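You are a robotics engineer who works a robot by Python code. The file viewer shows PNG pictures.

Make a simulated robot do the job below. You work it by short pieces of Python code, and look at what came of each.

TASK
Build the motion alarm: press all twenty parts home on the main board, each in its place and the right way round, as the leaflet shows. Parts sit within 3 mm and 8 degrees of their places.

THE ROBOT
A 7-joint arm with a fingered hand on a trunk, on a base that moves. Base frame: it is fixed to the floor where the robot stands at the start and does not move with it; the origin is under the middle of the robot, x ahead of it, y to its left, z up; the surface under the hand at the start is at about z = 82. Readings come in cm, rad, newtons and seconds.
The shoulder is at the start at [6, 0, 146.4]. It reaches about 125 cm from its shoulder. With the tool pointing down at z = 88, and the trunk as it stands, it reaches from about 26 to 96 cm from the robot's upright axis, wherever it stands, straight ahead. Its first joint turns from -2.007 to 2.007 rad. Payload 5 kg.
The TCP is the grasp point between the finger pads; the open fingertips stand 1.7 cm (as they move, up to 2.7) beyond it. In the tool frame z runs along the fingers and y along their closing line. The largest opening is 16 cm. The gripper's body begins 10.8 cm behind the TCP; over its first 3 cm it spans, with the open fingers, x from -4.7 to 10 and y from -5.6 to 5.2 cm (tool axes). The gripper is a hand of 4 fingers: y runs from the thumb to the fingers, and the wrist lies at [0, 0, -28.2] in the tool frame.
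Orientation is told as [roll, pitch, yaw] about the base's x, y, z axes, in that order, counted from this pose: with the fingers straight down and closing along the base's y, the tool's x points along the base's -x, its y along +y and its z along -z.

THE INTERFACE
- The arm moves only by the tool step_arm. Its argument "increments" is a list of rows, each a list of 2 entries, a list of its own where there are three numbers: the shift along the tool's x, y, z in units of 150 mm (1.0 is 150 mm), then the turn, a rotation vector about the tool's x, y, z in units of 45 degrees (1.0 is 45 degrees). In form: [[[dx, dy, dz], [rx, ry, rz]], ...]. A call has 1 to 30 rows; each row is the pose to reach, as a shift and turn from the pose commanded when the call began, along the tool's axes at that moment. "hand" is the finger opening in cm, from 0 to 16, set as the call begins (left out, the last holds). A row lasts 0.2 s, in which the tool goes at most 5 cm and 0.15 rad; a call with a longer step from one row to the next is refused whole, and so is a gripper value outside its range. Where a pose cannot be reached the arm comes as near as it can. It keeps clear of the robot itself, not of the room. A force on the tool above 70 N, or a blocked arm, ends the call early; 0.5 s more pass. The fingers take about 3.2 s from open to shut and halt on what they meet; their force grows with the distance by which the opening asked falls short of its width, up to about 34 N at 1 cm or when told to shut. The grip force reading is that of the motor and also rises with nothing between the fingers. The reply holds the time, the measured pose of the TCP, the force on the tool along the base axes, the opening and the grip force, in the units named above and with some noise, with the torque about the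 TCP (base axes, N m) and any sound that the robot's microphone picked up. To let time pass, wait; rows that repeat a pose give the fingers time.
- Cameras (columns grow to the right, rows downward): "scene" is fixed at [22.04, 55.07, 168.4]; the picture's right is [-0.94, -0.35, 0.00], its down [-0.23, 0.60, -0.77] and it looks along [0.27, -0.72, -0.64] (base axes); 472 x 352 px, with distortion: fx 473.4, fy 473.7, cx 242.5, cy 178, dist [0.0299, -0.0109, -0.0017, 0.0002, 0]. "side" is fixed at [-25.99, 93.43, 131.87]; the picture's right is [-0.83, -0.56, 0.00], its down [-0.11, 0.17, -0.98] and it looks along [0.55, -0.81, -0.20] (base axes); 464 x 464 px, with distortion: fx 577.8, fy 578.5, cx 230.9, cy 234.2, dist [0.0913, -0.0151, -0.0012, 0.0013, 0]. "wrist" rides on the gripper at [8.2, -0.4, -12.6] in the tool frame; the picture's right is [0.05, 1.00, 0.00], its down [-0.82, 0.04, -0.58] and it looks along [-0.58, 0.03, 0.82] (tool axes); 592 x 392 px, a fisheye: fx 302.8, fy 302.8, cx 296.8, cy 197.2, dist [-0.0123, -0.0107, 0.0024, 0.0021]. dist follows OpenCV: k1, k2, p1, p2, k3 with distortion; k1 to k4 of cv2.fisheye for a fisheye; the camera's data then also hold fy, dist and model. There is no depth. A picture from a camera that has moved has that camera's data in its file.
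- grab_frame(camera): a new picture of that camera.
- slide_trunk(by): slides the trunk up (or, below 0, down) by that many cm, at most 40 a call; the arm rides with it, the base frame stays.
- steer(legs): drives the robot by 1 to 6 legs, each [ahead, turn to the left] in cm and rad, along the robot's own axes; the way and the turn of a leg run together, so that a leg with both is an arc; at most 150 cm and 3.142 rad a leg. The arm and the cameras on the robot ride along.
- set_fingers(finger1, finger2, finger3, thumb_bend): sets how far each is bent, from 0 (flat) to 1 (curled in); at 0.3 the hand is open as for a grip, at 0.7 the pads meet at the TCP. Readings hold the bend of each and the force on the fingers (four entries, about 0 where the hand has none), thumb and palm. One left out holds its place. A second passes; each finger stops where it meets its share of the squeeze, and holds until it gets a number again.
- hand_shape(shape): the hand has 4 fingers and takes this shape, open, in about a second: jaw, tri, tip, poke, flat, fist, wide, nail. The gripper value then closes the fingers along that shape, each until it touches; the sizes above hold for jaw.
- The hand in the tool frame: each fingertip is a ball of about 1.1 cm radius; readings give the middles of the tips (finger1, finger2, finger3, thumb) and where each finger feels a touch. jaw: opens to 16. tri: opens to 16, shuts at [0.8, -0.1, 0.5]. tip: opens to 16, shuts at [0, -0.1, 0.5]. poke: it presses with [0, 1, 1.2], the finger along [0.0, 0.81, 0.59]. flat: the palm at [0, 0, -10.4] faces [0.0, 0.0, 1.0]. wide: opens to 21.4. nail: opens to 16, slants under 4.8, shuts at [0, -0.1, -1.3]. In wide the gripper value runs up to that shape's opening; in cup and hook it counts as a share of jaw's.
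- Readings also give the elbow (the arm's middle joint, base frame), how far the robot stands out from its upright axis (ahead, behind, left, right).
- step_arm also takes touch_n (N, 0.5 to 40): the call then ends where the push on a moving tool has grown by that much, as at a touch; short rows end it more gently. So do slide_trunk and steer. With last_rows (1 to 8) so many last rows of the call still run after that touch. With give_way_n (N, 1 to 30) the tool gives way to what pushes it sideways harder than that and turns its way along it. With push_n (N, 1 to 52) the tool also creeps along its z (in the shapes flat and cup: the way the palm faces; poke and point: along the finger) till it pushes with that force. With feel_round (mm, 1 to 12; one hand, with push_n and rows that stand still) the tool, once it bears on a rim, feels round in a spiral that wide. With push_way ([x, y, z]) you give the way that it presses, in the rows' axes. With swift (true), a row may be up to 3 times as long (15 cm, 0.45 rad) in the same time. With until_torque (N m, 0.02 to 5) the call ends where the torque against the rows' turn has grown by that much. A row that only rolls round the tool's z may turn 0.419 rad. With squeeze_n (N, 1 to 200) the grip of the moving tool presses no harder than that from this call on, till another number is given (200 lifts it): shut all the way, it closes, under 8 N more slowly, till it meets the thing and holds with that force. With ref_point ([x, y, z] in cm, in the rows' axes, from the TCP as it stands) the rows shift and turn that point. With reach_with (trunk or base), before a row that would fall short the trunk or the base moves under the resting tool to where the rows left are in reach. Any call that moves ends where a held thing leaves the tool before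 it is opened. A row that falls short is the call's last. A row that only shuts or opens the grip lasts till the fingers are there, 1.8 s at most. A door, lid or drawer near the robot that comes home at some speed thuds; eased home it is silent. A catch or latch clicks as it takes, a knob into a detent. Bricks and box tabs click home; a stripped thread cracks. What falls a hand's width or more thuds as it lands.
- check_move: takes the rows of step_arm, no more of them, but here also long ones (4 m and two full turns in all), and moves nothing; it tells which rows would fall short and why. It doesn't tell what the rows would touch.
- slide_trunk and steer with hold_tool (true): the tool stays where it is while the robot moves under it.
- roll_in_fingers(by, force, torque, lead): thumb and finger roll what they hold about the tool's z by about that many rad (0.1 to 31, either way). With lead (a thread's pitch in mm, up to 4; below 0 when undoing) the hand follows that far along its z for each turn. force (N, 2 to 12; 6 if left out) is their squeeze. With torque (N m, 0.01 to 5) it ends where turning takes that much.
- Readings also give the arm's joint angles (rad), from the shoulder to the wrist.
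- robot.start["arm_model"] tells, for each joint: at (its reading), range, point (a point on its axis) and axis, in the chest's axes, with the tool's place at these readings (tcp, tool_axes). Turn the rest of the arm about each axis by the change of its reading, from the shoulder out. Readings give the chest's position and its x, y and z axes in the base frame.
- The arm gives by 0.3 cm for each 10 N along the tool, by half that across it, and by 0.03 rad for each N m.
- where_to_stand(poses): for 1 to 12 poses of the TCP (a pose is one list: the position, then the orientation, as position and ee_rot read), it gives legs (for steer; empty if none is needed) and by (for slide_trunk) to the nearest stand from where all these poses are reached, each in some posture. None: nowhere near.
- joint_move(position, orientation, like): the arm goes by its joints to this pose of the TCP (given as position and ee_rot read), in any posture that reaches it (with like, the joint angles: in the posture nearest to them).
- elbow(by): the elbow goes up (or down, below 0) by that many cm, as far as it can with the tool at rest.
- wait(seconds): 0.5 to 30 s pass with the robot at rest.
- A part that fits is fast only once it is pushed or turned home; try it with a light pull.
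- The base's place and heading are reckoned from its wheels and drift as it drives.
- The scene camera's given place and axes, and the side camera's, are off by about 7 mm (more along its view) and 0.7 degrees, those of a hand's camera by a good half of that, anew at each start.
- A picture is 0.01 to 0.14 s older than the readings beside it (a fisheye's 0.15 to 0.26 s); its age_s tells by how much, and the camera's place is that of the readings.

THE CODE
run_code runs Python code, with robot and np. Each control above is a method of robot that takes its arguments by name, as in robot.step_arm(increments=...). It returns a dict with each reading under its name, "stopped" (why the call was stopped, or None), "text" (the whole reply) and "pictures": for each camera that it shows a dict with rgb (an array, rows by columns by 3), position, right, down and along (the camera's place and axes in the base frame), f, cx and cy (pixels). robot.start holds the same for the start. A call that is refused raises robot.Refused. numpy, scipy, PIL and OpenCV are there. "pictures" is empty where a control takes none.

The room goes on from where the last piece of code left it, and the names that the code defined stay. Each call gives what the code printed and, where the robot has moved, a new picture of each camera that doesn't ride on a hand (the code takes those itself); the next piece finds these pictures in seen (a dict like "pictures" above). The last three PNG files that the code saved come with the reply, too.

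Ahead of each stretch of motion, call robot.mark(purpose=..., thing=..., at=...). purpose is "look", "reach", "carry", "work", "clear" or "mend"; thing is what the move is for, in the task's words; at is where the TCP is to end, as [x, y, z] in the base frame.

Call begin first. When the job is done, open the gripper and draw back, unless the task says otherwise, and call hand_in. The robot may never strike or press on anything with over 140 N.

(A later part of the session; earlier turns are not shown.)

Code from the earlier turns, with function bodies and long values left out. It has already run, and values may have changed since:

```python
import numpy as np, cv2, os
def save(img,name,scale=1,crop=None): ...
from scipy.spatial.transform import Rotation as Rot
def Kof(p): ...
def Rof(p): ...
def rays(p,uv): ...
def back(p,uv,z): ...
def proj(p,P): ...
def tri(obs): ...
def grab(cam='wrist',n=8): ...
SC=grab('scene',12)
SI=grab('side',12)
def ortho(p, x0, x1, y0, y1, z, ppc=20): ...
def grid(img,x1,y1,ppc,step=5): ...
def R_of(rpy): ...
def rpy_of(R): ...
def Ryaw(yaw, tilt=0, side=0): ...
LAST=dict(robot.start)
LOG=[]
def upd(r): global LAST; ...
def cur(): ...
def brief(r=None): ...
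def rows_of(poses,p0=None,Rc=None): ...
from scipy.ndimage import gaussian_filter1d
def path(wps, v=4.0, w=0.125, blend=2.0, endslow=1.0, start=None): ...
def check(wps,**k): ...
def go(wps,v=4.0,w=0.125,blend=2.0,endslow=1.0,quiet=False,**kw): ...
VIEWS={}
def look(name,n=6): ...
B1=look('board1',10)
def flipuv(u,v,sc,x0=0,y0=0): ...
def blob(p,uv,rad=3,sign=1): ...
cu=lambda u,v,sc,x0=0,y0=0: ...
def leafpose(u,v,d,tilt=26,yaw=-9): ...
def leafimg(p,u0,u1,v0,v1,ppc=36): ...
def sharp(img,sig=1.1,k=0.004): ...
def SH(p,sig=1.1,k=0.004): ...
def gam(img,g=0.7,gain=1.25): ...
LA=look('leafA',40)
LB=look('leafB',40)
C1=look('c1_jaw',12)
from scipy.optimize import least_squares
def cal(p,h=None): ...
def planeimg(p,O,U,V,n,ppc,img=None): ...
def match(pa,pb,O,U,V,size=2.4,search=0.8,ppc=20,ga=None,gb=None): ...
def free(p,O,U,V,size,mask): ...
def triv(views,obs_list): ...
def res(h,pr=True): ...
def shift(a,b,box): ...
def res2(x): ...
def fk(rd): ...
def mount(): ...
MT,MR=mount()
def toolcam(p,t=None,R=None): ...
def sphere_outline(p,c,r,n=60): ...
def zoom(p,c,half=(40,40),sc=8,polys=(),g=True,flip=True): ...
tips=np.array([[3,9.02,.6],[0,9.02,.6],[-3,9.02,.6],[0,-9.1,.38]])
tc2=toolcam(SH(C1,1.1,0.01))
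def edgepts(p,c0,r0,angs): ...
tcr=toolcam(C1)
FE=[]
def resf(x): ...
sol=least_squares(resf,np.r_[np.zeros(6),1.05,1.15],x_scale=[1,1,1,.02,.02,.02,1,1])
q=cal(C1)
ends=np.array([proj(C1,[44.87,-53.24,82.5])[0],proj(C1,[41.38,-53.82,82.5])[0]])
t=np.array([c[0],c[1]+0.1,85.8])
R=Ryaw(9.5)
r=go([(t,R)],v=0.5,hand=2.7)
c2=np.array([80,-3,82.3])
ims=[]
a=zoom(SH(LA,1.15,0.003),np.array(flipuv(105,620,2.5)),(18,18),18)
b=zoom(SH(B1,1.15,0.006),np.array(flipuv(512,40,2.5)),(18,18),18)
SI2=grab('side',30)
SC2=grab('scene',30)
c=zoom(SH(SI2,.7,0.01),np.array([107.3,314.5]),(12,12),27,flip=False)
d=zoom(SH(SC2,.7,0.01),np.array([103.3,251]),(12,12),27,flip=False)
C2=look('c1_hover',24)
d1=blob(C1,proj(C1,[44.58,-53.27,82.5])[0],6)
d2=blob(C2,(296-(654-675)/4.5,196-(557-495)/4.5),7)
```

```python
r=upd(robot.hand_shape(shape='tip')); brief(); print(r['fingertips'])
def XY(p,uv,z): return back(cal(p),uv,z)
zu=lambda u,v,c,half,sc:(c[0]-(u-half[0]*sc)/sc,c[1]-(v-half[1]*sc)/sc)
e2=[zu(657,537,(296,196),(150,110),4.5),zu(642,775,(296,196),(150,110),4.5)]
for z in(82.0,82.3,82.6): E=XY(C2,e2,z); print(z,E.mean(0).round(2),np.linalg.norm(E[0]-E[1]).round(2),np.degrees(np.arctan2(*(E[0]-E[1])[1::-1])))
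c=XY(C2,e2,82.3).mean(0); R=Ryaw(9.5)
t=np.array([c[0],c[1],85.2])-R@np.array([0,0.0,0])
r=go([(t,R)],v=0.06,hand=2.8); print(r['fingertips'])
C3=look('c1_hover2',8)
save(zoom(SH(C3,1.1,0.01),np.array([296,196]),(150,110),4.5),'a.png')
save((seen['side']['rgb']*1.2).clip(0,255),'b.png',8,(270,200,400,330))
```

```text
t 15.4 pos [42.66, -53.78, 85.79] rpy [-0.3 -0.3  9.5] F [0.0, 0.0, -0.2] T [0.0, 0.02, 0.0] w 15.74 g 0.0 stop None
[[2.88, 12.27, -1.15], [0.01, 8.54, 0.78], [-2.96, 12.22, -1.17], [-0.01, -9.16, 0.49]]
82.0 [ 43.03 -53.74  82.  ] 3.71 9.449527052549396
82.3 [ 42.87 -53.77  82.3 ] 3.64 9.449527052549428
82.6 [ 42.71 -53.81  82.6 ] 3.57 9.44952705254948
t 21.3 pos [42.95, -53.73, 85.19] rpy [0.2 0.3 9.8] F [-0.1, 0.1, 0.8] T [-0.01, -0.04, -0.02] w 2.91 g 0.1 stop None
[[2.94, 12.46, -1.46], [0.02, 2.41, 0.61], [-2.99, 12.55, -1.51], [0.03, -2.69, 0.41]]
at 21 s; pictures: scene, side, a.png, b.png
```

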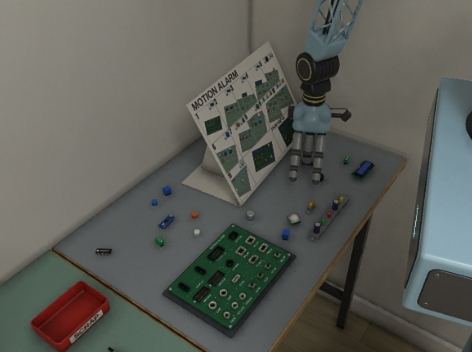

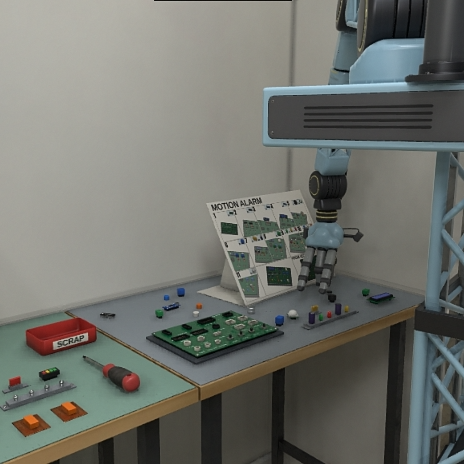

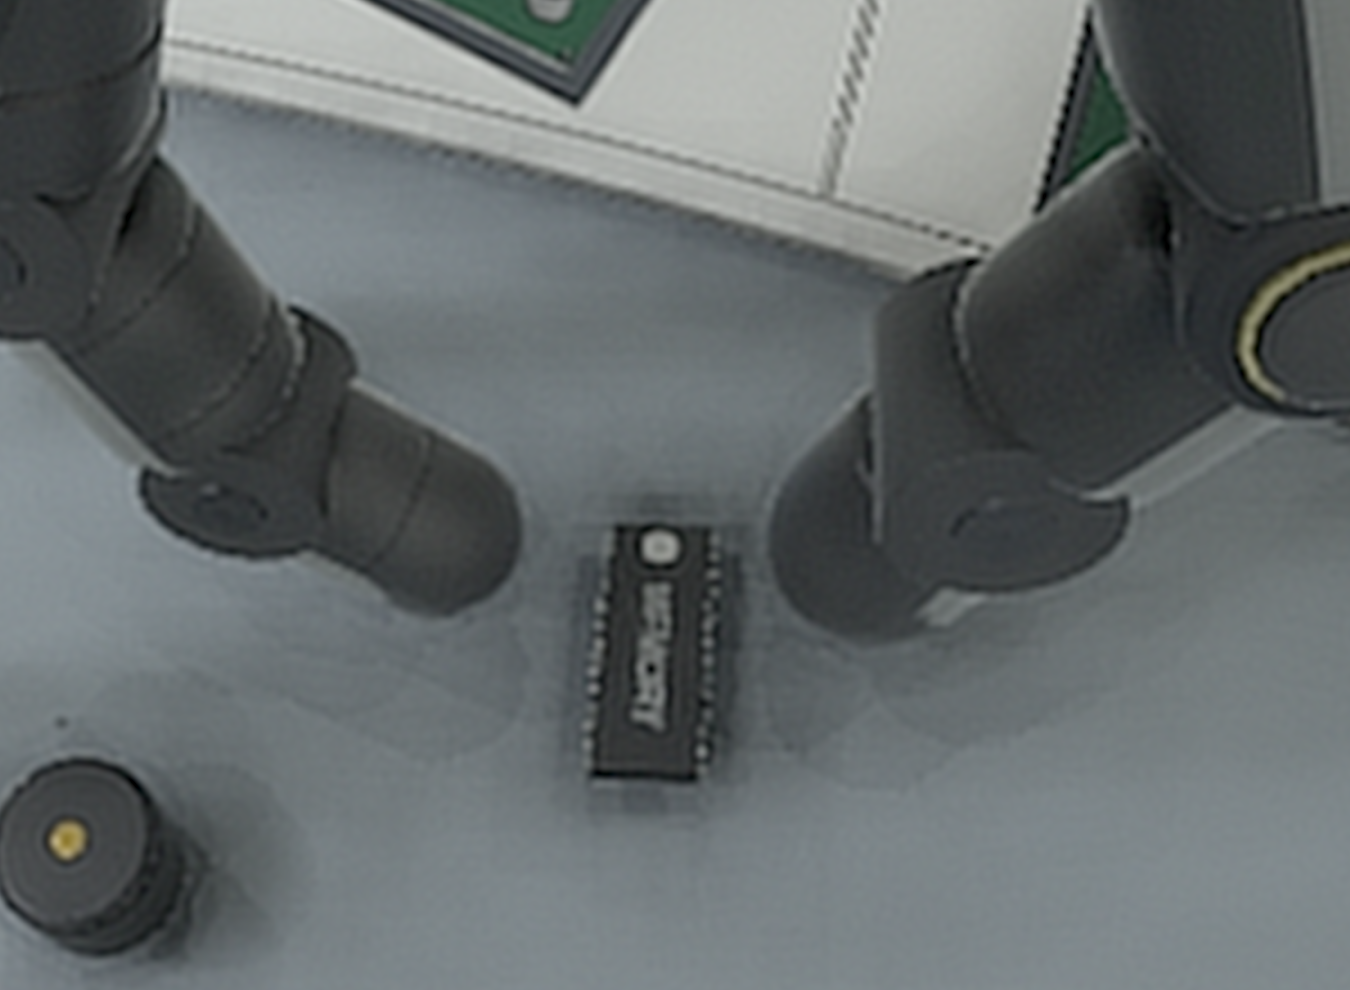

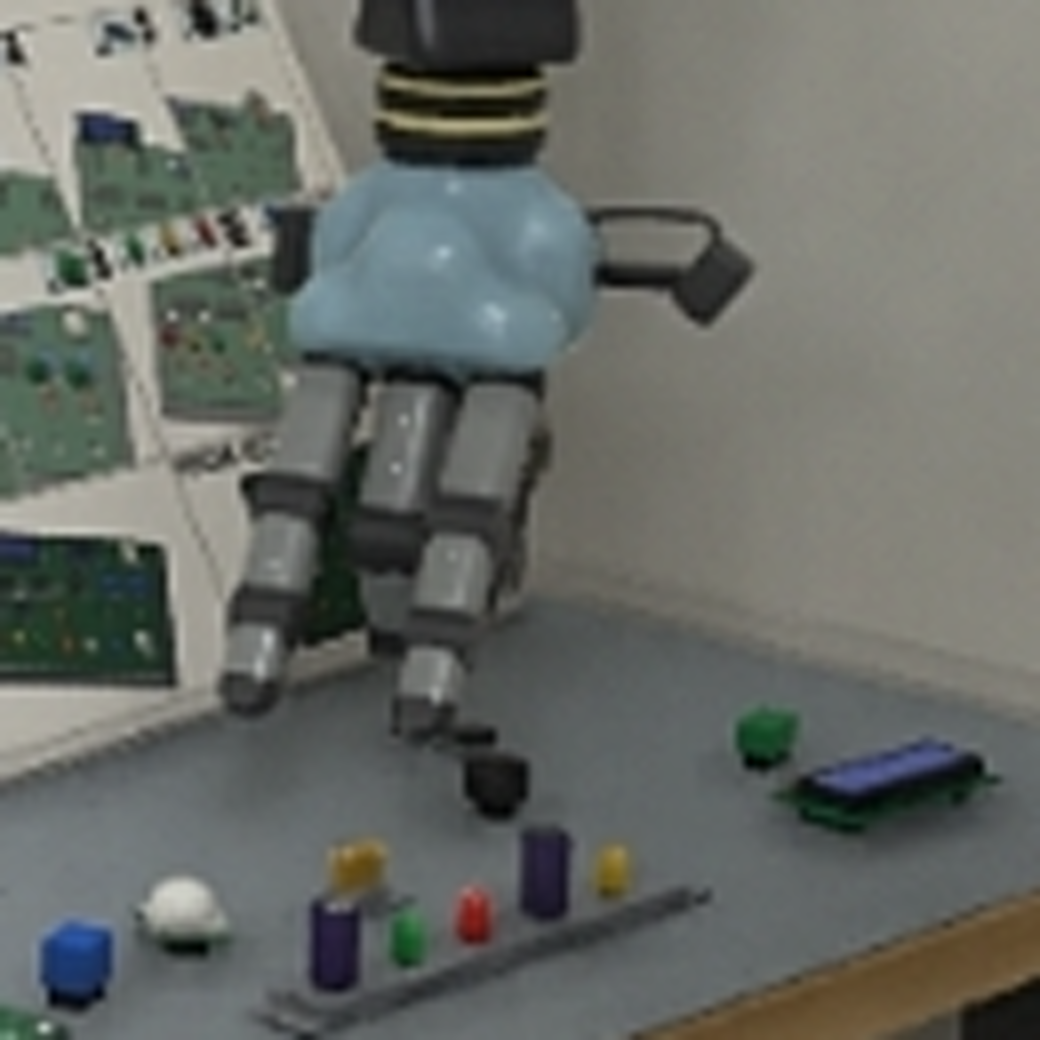

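```python
MT,MR=mount(); print(MT)
MT0,MR0=toolcam(C1,np.array([8.27174976,-0.48449321,-12.44334199]),np.array(Rof(tcr)))['position'],Rof(tcr)
cm=cal(toolcam(C1,MT0,MR0)); CT,CR=cm['position'].copy(),Rof(cm); print(CT,CR)   # calibrated mount
def fuse(p):
    p0,R0_=p['tcp']; R1=Rof(p).T@MR0; p1=p['position']-R1@MT0
    Rm=Rot.from_matrix([R0_,R1]).mean().as_matrix(); return (p0+p1)/2,Rm
def wcam(p,pose=None):
    t,R=pose or p.get('pose') or fuse(p); q=dict(p); q['position']=t+R@CT; q['right'],q['down'],q['along']=CR@R.T; return q
EST=None
_upd=upd
def upd(r):
    global LAST,EST
    LAST=r; LOG.append({k:v for k,v in r.items() if k!='pictures'}); EST=None; return r
def cur():
    if EST is not None: return EST
    return np.array(LAST['position'],float),R_of(LAST['ee_rot'])
def look(name,n=8):
    global EST
    p=grab('wrist',n); p['tcp']=(np.array(LAST['position'],float),R_of(LAST['ee_rot'])); p['read']={k:v for k,v in LAST.items() if k!='pictures'}
    p.pop('all'); VIEWS[name]=p; p['pose']=fuse(p); EST=p['pose']; return p
EST=fuse(C3)
e3=[zu(664,526,(296,196),(150,110),4.5),zu(644,772,(296,196),(150,110),4.5)]
E=back(wcam(C3),e3,82.3); c=E.mean(0); yaw=np.degrees(np.arctan2(*(E[0]-E[1])[1::-1])); print(c,yaw,EST[0])
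def line(tgt,R,steps):
    # rows straight to the target; steps: list of z values
    p0,Rc=cur(); out=[]
    for i,z in enumerate(steps):
        f=min(1,(i+1)/min(3,len(steps))); xy=p0[:2]+(np.array(tgt[:2])-p0[:2])*f
        Ri=Rot.from_rotvec(Rot.from_matrix(R@Rc.T).as_rotvec()*f).as_matrix()@Rc
        out.append((np.r_[xy,z],Ri))
    return rows_of(out)
zs=[84.8,84.35,83.95,83.65]+list(np.arange(83.5,82.4,-0.1))
r=upd(robot.step_arm(increments=line(c,Ryaw(yaw),zs),touch_n=2.0)); print(r['text'])
C4=look('c1_down',8); print(EST[0])
save(zoom(SH(C4,1.1,0.01),np.array([296,186]),(110,70),6),'a.png')
```

```text
[  8.23386804  -0.48522687 -12.43887105]
[  8.62628702  -0.68195517 -12.61617776] [[ 4.90196121e-02  9.98797500e-01  7.94226191e-04]
 [-8.16322847e-01  4.05221687e-02 -5.76172685e-01]
 [-5.75512021e-01  2.75954165e-02  8.17327600e-01]]
[ 42.87297497 -53.78316291  82.3       ] 8.804784366989432 [ 43.01939094 -53.7122117   85.19955613]
clock: 22.9
position: [42.99, -53.7, 83.77]
ee_rot: [-0.007, 0.003, 0.152]
ft_force: [0.3, -0.5, 1.2]
ft_torque: [-0.07, -0.01, 0.0]
gripper_width: 2.9
grasp_force: 0.1
shape: tip
bend: [0.01, 0.63, 0.01, 0.63]
finger forces: [0.0, 0.0, 0.1, 0.0, 1.2, 0.0]
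fingertips: [[2.94, 12.46, -1.46], [0.02, 2.41, 0.61], [-2.99, 12.55, -1.51], [0.03, -2.69, 0.41]]
touch: [-, -, -, [-0.39, -3.05, 1.96]]
joint angles: [1.044, 1.302, 0.098, 1.587, -0.382, 0.269, -2.372]
elbow: [30.74, -42.29, 155.27]
joints allow a turn about the tool's z of: [6.283, -1.222]
trunk travel left (down, up): [-81.7, 17.3]
robot x, y, heading: [0.03, -0.16, 0.001]
stands out: [49.5, 31.0, 35.0, 62.0]
chest position: [-0.01, -0.05, 146.24]
chest axes: [[1.0, 0.0, 0.0], [0.0, 1.0, 0.0002], [0.0, -0.0002, 1.0]]
stopped in row 5: the force on the tool changed by as much as was asked; the commanded pose now lies on the row's line, as far along as the tool got
[ 42.91749588 -53.7387173   83.84345182]
at 23 s; pictures: scene, side, a.png
```

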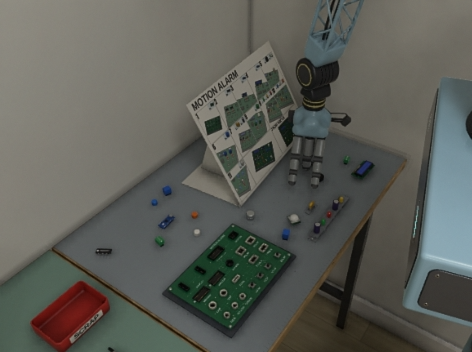

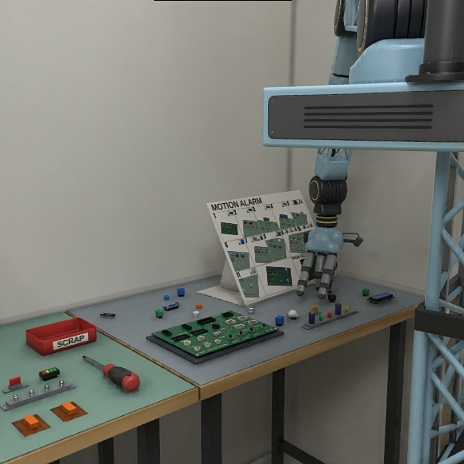

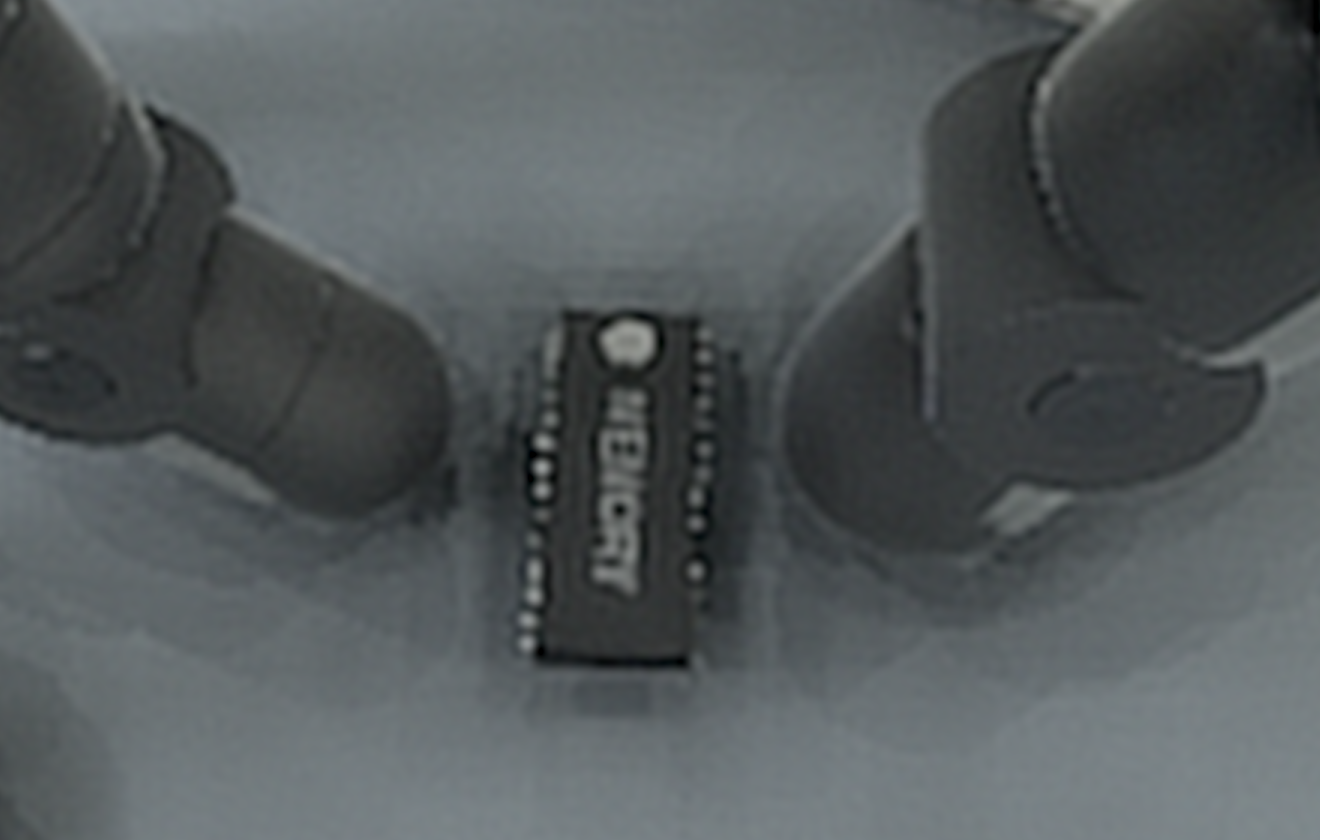

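```python
dd=[blob(C1,proj(C1,[44.58,-53.27,82.5])[0],6),blob(C3,zu(659,547,(296,196),(150,110),4.5),7),blob(C4,zu(630,340,(296,186),(110,70),6),7)]
print(tri([(wcam(p),d) for p,d in zip((C1,C3,C4),dd)]))
e4=[zu(631,312,(296,186),(110,70),6),zu(613,657,(296,186),(110,70),6)]
for z in(82.3,82.5,82.7,82.9): E=back(wcam(C4),e4,z); print(z,(EST[1].T@(E.mean(0)-EST[0])).round(2),np.linalg.norm(E[0]-E[1]).round(2))
Z=[[[0,0,0],[0,0,0]]]
r=upd(robot.step_arm(increments=Z*5,hand=0,squeeze_n=6,push_n=2)); print(r['text'])
C5=look('c1_grip',8); print(EST[0])
save(zoom(SH(C5,1.1,0.01),np.array([296,186]),(110,70),6),'a.png')
```

```text
(array([ 44.21882328, -53.52676627,  82.51322061]), [0.0, 0.03, 0.03])
82.3 [0.03 0.03 1.54] 3.68
82.5 [0.15 0.02 1.34] 3.63
82.7 [0.27 0.01 1.14] 3.58
82.9 [ 0.39 -0.    0.94] 3.53
clock: 25.6
position: [42.81, -53.64, 84.08]
ee_rot: [-0.005, 0.003, 0.152]
ft_force: [0.9, -0.5, 0.5]
mean force: [0.01, -0.07, 2.87]
ft_torque: [0.03, 0.0, -0.02]
gripper_width: 0.22
grasp_force: 0.1
shape: tip
bend: [0.2, 0.71, 0.22, 0.69]
finger forces: [0.1, 0.1, 0.0, 0.1, 0.0, 0.0]
fingertips: [[2.95, 10.22, 0.25], [-0.03, 0.71, 0.39], [-3.02, 10.03, 0.21], [0.01, -1.12, 0.33]]
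joint angles: [1.045, 1.297, 0.099, 1.592, -0.382, 0.269, -2.37]
elbow: [31.01, -42.48, 155.5]
joints allow a turn about the tool's z of: [6.283, -1.222]
trunk travel left (down, up): [-81.7, 17.3]
robot x, y, heading: [0.03, -0.16, 0.001]
stands out: [49.5, 31.0, 35.0, 60.9]
chest position: [-0.01, -0.04, 146.24]
chest axes: [[1.0, 0.0, 0.0], [0.0, 1.0, 0.0001], [0.0, -0.0001, 1.0]]
[ 42.82609331 -53.60642108  84.0847576 ]
at 26 s; pictures: scene, side, a.png
```

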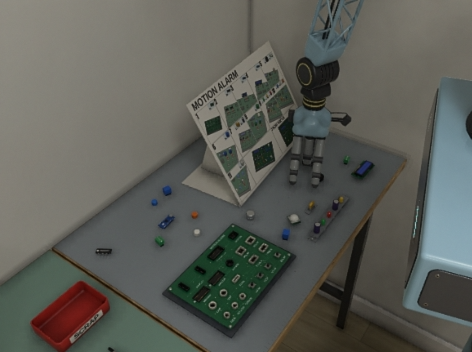

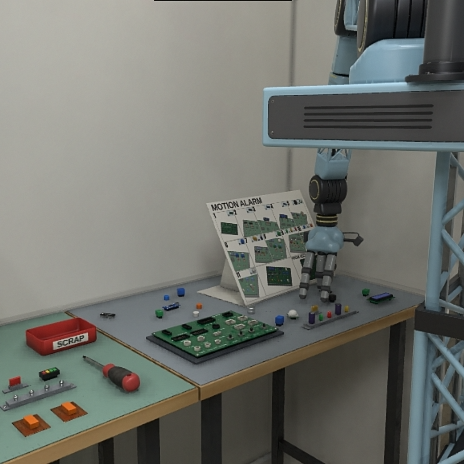

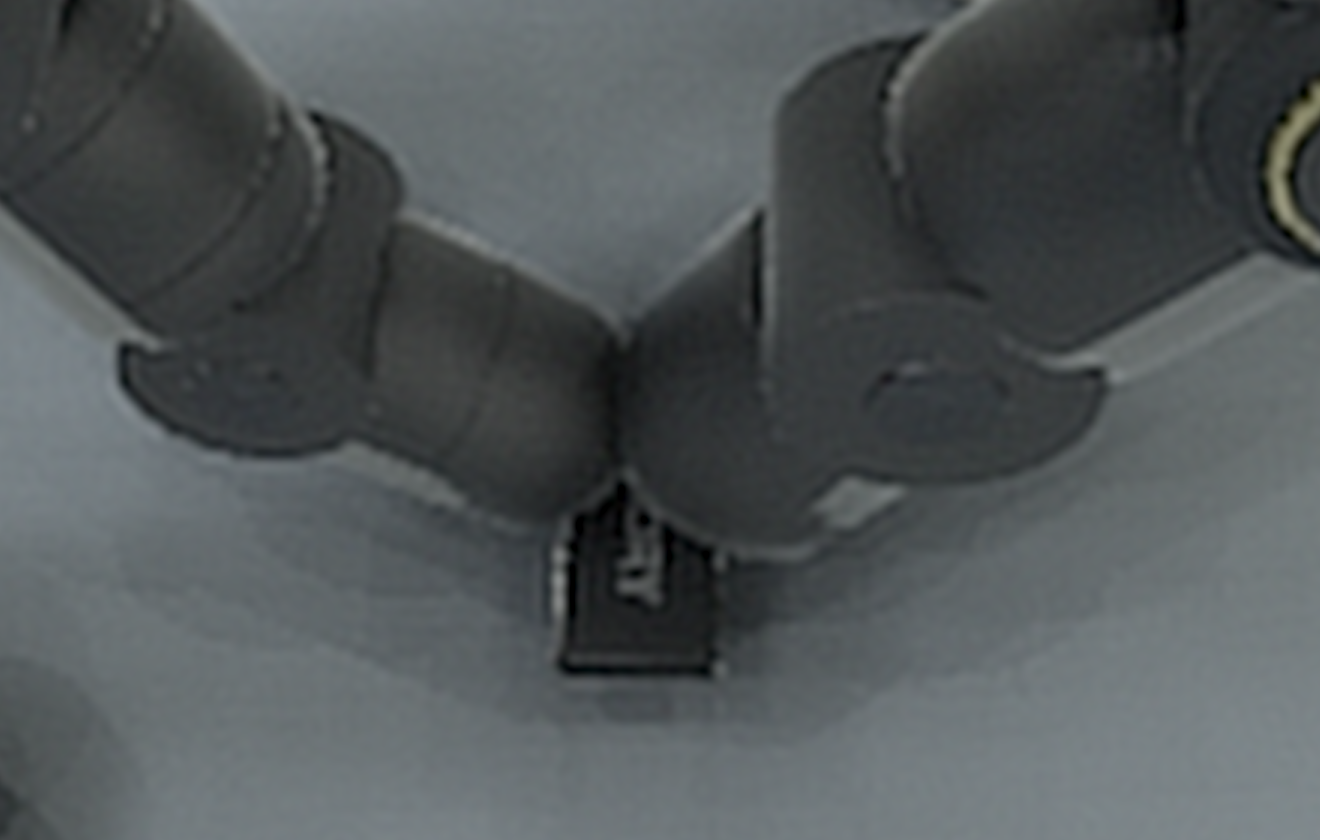

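```python
p0,Rc=cur()
robot.mark(purpose='mend',thing='memory chip',at=[42.8,-53.8,81.8])
r=go([(p0+[0,0,1.4],Rc)],v=1.0,hand=2.0)
r=upd(robot.hand_shape(shape='nail')); brief()
C6=look('c1_again',10)
save(grid(gam(ortho(wcam(SH(C6,1.1,0.006)),39,47,-59,-49,82.5,110),.7,1.2),47,-49,110,1),'c.png')
```

```text
t 26.6 pos [42.81, -53.7, 85.32] rpy [-0.4  0.1  8.7] F [-0.4, 0.6, -0.6] T [-0.02, 0.0, 0.03] w 2.05 g 0.1 stop None
t 27.5 pos [42.99, -53.84, 85.35] rpy [-0.3  0.2  8.7] F [0.6, -0.4, 0.6] T [0.02, -0.01, 0.0] w 15.99 g 0.1 stop None
at 28 s; pictures: scene, side, c.png
```

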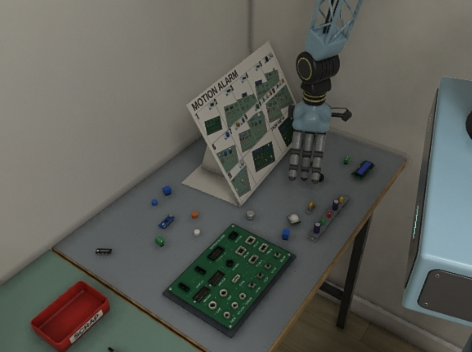

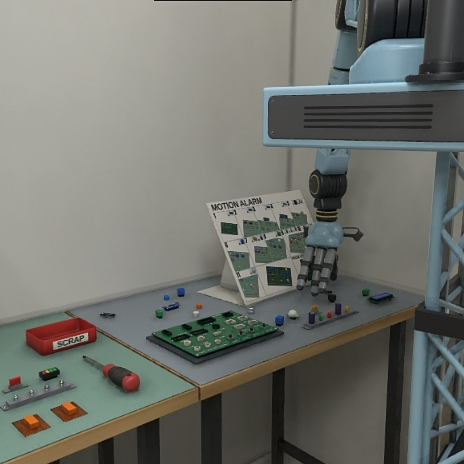

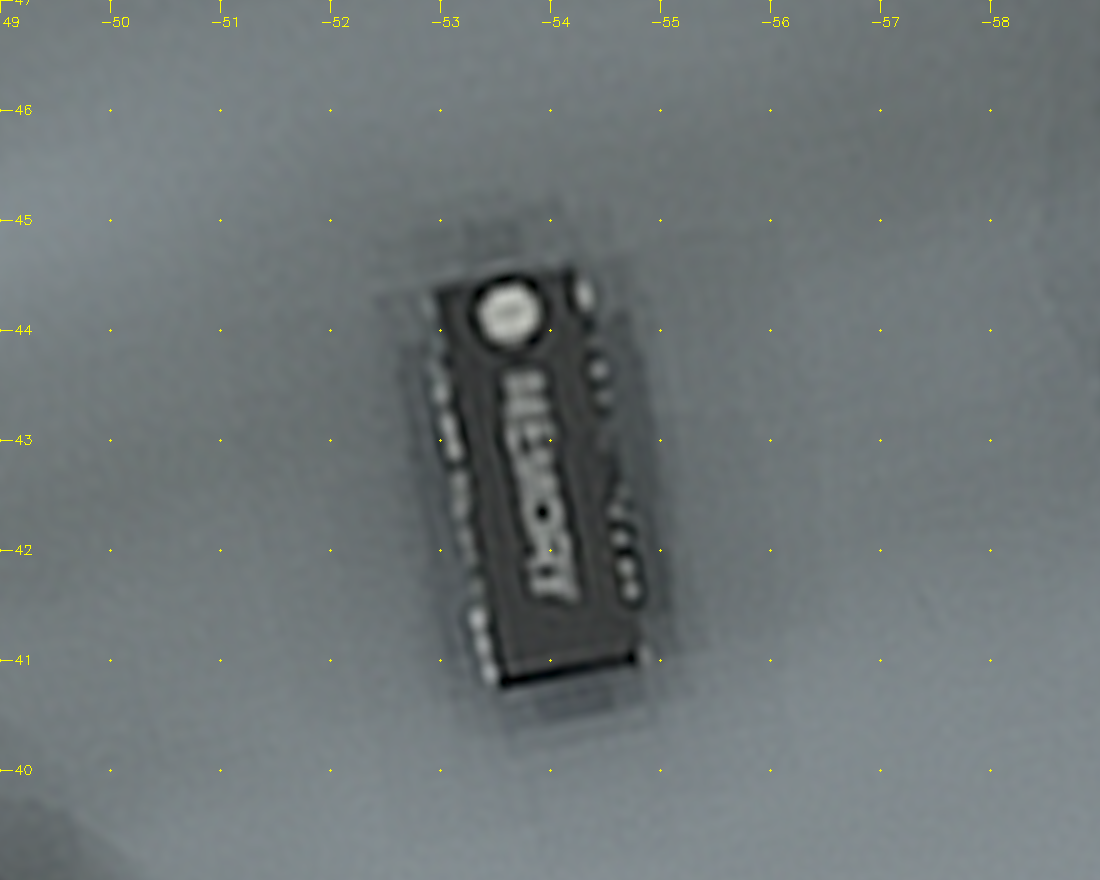

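```python
R=Ryaw(9.7); c=np.array([42.72,-53.87,0])-R@np.array([0,-0.12,0])
zs=[85.3,85.3,85.25,85.2,85.15,85.1,85.0,84.9,84.7,84.4,84.0,83.6,83.2,82.85,82.6,82.4]+list(np.arange(82.28,81.0,-0.11))
r=upd(robot.step_arm(increments=line(c,R,zs[:30]),hand=2.6,touch_n=2.0)); print(r['text'])
C7=look('c1_down2',8); print(EST[0])
save(zoom(SH(C7,1.1,0.01),np.array([296,200]),(110,70),6),'a.png')
```

```text
clock: 32.7
position: [42.46, -53.81, 81.85]
ee_rot: [-0.003, -0.005, 0.171]
ft_force: [-0.4, 0.3, 2.3]
ft_torque: [-0.01, -0.01, -0.01]
gripper_width: 2.7
grasp_force: 0.1
shape: nail
bend: [0.01, 0.69, 0.01, 0.54]
finger forces: [0.0, 1.2, 0.0, 0.1, 0.0, 0.0]
fingertips: [[2.97, 12.47, -1.43], [-0.09, 2.3, -1.26], [-3.05, 12.53, -1.57], [-0.05, -2.6, -1.34]]
touch: [-, [0.28, 1.87, -0.05], -, -]
joint angles: [1.058, 1.339, 0.106, 1.562, -0.407, 0.26, -2.381]
elbow: [30.9, -43.14, 153.51]
joints allow a turn about the tool's z of: [6.283, -1.222]
trunk travel left (down, up): [-81.7, 17.3]
robot x, y, heading: [0.03, -0.16, 0.001]
stands out: [49.1, 31.0, 35.0, 62.9]
chest position: [-0.0, -0.05, 146.24]
chest axes: [[1.0, 0.0, 0.0], [0.0, 1.0, 0.0002], [0.0, -0.0002, 1.0]]
stopped in row 23: the force on the tool changed by as much as was asked; the commanded pose now lies on the row's line, as far along as the tool got
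[ 42.53881787 -53.73270109  81.87173777]
at 33 s; pictures: scene, side, a.png
```

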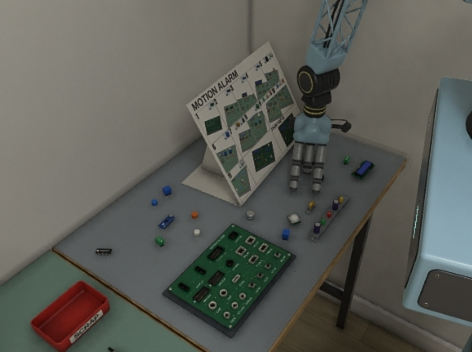

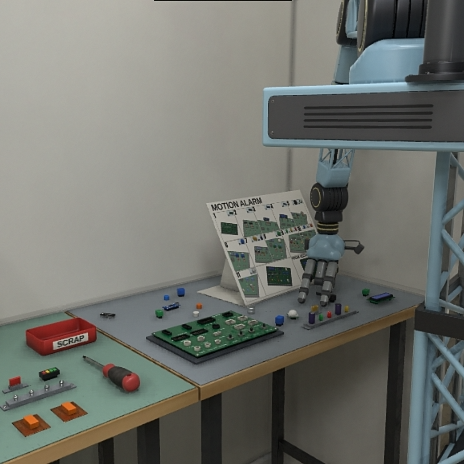

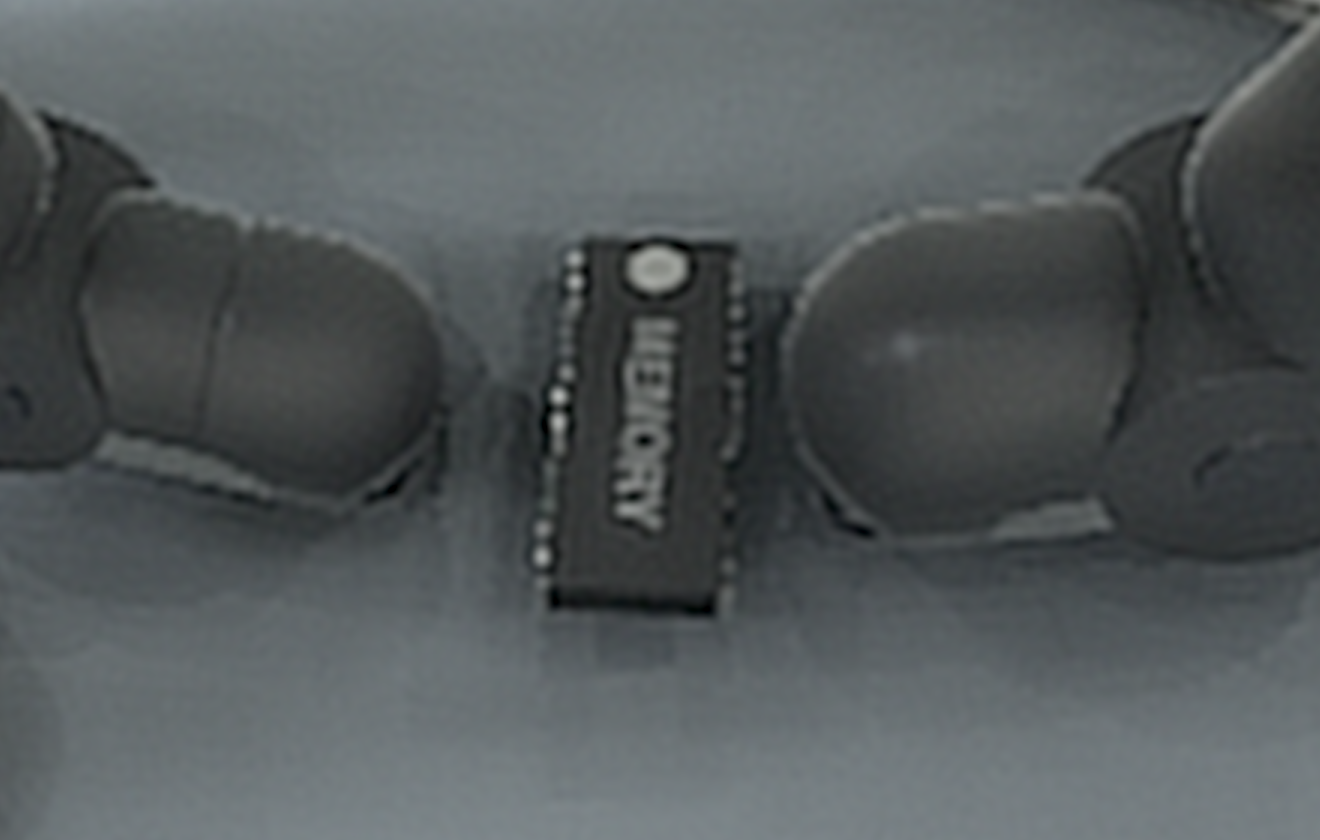

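```python
d6=blob(C6,proj(wcam(C6),[44.15,-53.62,82.5])[0],7); d7=blob(C7,zu(659,268,(296,200),(110,70),6),8)
print(tri([(wcam(C6),d6),(wcam(C7),d7)]))
e7=[zu(662,241,(296,200),(110,70),6),zu(634,588,(296,200),(110,70),6)]
for z in(82.5,82.7,82.9): E=back(wcam(C7),e7,z); print(z,(EST[1].T@(E.mean(0)-EST[0])).round(2),np.linalg.norm(E[0]-E[1]).round(2))
r=upd(robot.step_arm(increments=Z*3,hand=0,squeeze_n=5,push_n=3)); print(r['text'])
C8=look('c1_grip2',8); print(EST[0])
save(zoom(SH(C8,1.1,0.01),np.array([296,200]),(110,70),6),'a.png')
```

```text
(array([ 43.77074322, -53.72503588,  83.11200021]), [0.01, 0.01])
82.5 [-0.16 -0.21 -0.63] 3.53
82.7 [-0.01 -0.22 -0.83] 3.48
82.9 [ 0.14 -0.23 -1.03] 3.42
clock: 34.8
position: [42.5, -53.45, 82.0]
ee_rot: [0.023, -0.002, 0.173]
ft_force: [0.4, 2.7, 6.2]
mean force: [-0.34, 1.59, 4.11]
ft_torque: [0.64, 0.12, -0.01]
gripper_width: 0.69
grasp_force: 4.4
shape: nail
bend: [0.11, 0.74, 0.11, 0.57]
finger forces: [3.1, 3.8, 2.8, 0.1, 3.6, 0.0]
fingertips: [[2.97, 11.35, -0.69], [-0.01, 1.23, -1.23], [-3.04, 11.5, -0.68], [-0.08, -1.98, -1.38]]
touch: [[2.95, 11.37, 0.22], [-0.1, 0.37, -0.81], [-3.0, 11.39, 0.16], [0.02, -1.0, -0.88]]
joint angles: [1.073, 1.342, 0.126, 1.552, -0.407, 0.291, -2.395]
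elbow: [30.12, -43.08, 153.25]
joints allow a turn about the tool's z of: [6.283, -1.222]
trunk travel left (down, up): [-81.7, 17.3]
robot x, y, heading: [0.03, -0.16, 0.001]
stands out: [49.2, 31.0, 35.0, 62.5]
chest position: [0.09, -0.02, 146.22]
chest axes: [[1.0, 0.0001, 0.0001], [-0.0001, 1.0, -0.0001], [-0.0001, 0.0001, 1.0]]
[ 42.531006   -53.51802632  82.02330474]
at 35 s; pictures: scene, side, a.png
```

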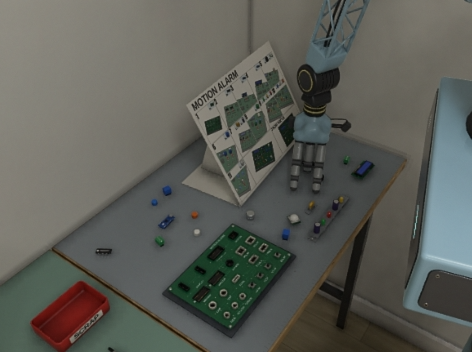

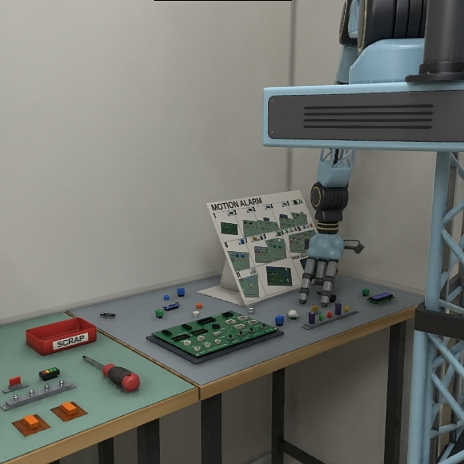

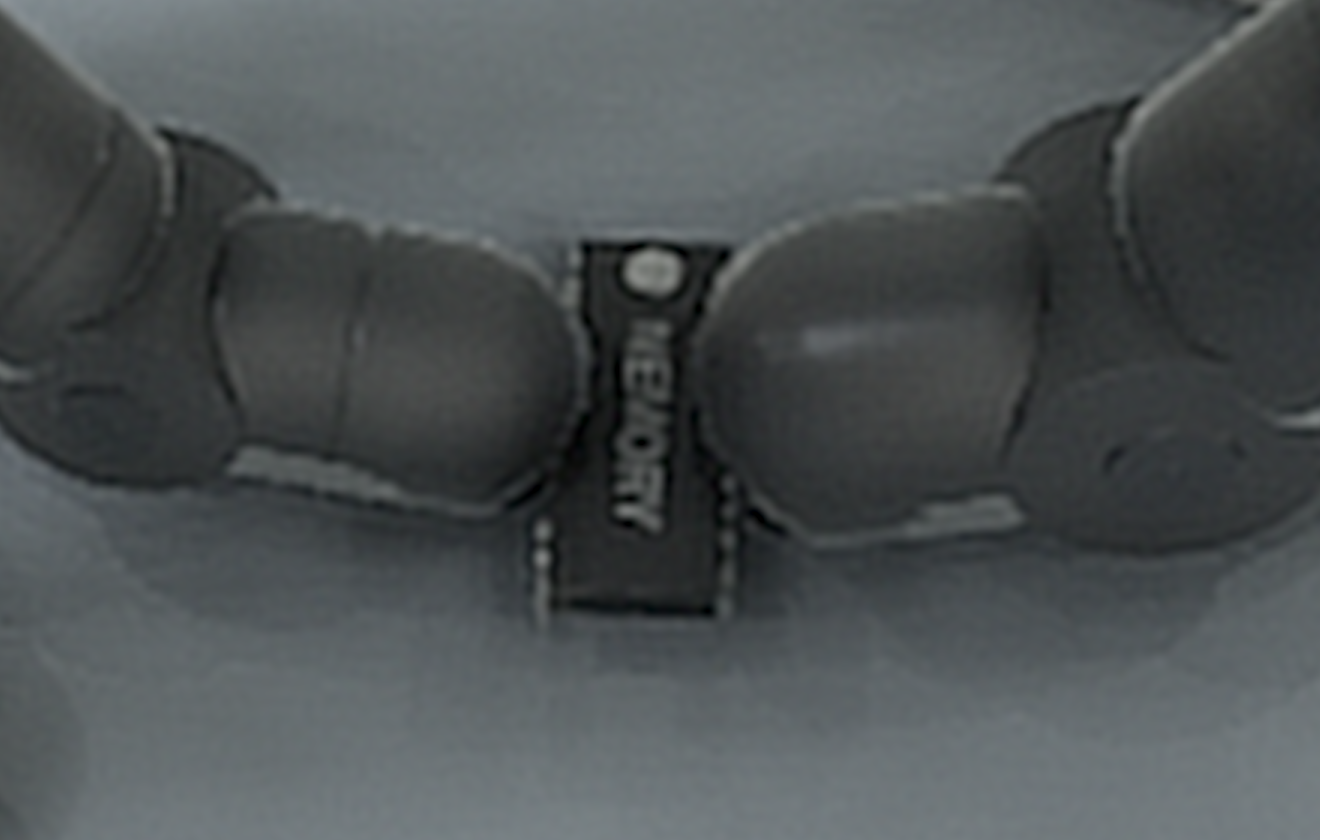

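```python
robot.mark(purpose='carry',thing='memory chip',at=[52,-4.5,84.5])
r=upd(robot.step_arm(increments=[[[0,0,-z/15],[0,0,0]] for z in(0.3,0.8,1.6,2.4,3.2,4.0)])); print(r['text'])
C9=look('c1_lift',12); print(EST[0])
save(zoom(SH(C9,1.1,0.01),np.array([296,200]),(110,70),6),'a.png')
```

```text
clock: 36.4
position: [42.36, -53.56, 85.85]
ee_rot: [0.001, -0.004, 0.172]
ft_force: [0.5, 0.6, 0.6]
ft_torque: [-0.01, 0.05, 0.02]
gripper_width: 0.66
grasp_force: 4.7
shape: nail
bend: [0.23, 0.73, 0.23, 0.58]
finger forces: [0.1, 4.2, 0.0, 0.1, 4.1, 0.0]
fingertips: [[3.01, 10.04, 0.22], [-0.04, 1.21, -1.1], [-3.02, 10.06, 0.16], [-0.08, -1.98, -1.38]]
touch: [-, [0.02, 0.39, -0.72], -, [0.02, -0.9, -0.81]]
joint angles: [1.07, 1.264, 0.119, 1.623, -0.412, 0.279, -2.377]
elbow: [29.77, -42.61, 157.08]
joints allow a turn about the tool's z of: [6.283, -1.222]
trunk travel left (down, up): [-81.7, 17.3]
robot x, y, heading: [0.03, -0.16, 0.001]
stands out: [49.0, 31.0, 35.0, 62.5]
chest position: [0.1, -0.06, 146.22]
chest axes: [[1.0, 0.0, 0.0001], [0.0, 1.0, 0.0002], [-0.0001, -0.0002, 1.0]]
[ 42.39752493 -53.61359059  85.82152223]
at 36 s; pictures: scene, side, a.png
```

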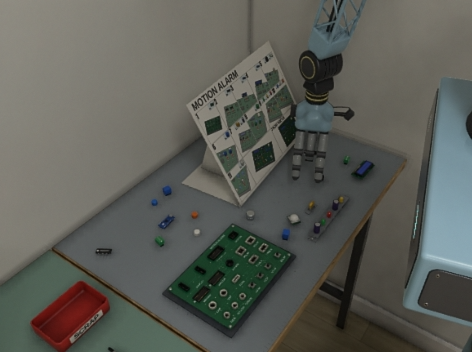

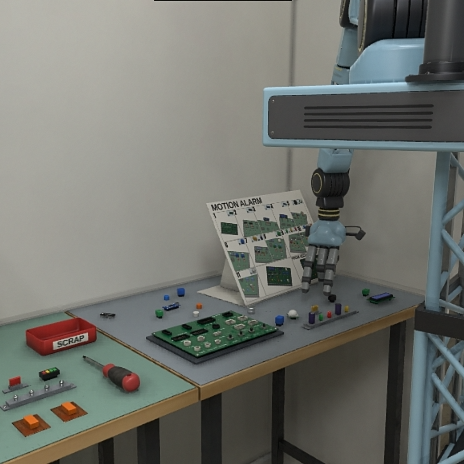

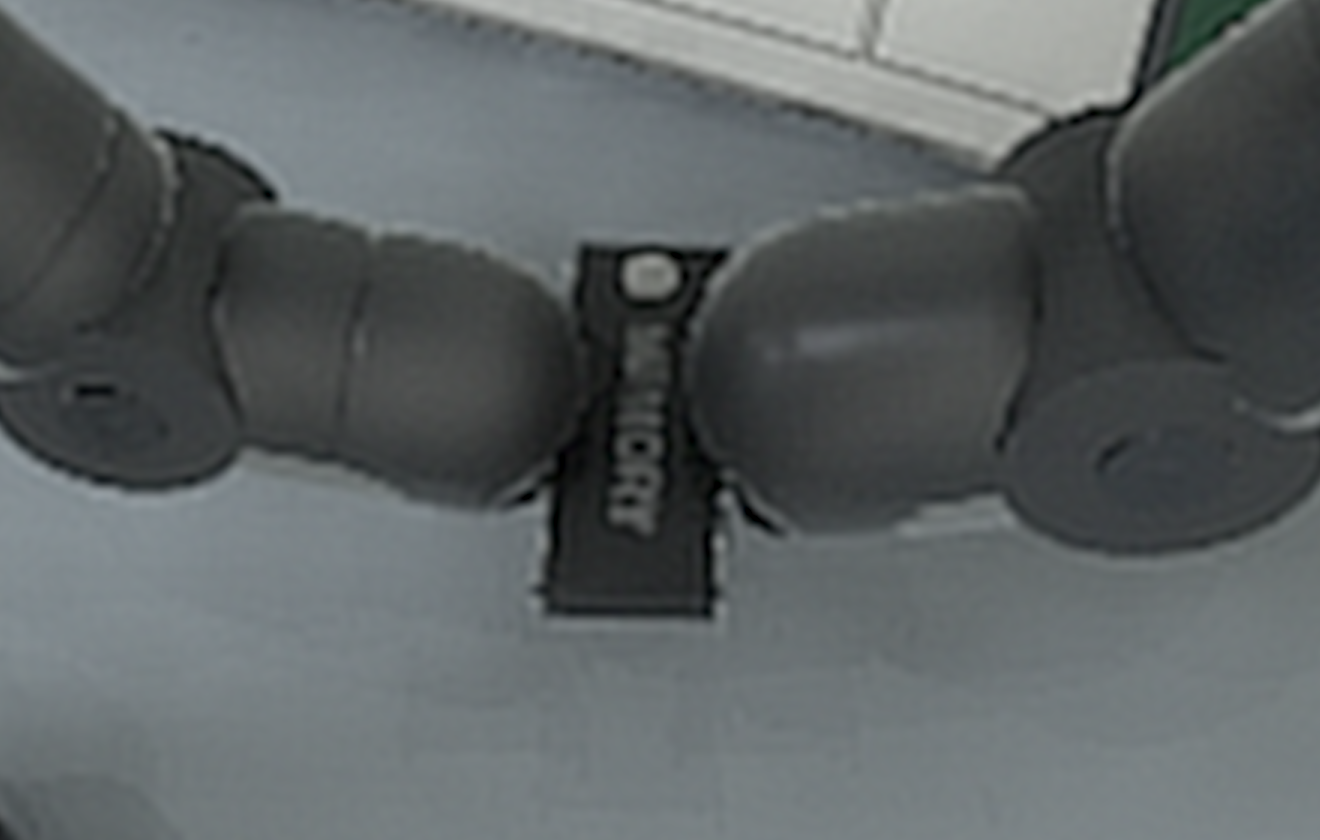

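```python
wB=wcam(B1,fuse(B1))
s2=back(wB,proj(B1,[51.7,-4.9,82.3]),83.9)[0]; print(s2)
t=np.array([s2[0],s2[1],87.5]); R=Ryaw(76)
wp=[(np.array([43,-48,90.]),Ryaw(18)),(np.array([48,-15,90.]),Ryaw(66)),(t,R)]
check(wp,blend=5)
robot.mark(purpose='carry',thing='memory chip',at=[s2[0],s2[1],83.9])
r=go(wp,blend=5); print(r['fingertips'],r['finger forces'],r.get('touch'))
H1=look('c1_over',16); print(EST[0])
save(gam(SH(H1,1.1,0.01)['rgb'][::-1,::-1],.8,1.1),'a.png',2.5)
```

```text
[51.01032999 -5.30835727 83.9       ]
15 rows: every row is in reach
fingertips at the last pose, as now bent (base frame): [[40.8, -5.9, 87.3], [50.0, -5.1, 88.6], [42.2, -0.1, 87.4], [53.0, -5.9, 88.9]]
t 39.8 pos [51.27, -5.5, 87.42] rpy [-0.2  0.  75.9] F [-0.1, 0.5, -0.7] T [0.01, 0.05, 0.03] w 0.62 g 4.6 stop None
[[3.01, 10.04, 0.22], [-0.01, 1.17, -1.2], [-3.02, 10.06, 0.16], [0.03, -1.86, -1.35]] [0.0, 4.1, 0.1, 0.0, 4.2, 0.0] [None, [-0.03, 0.41, -0.52], None, [-0.05, -0.96, -0.56]]
[51.20134299 -5.50352983 87.46692536]
at 40 s; pictures: scene, side, a.png
```

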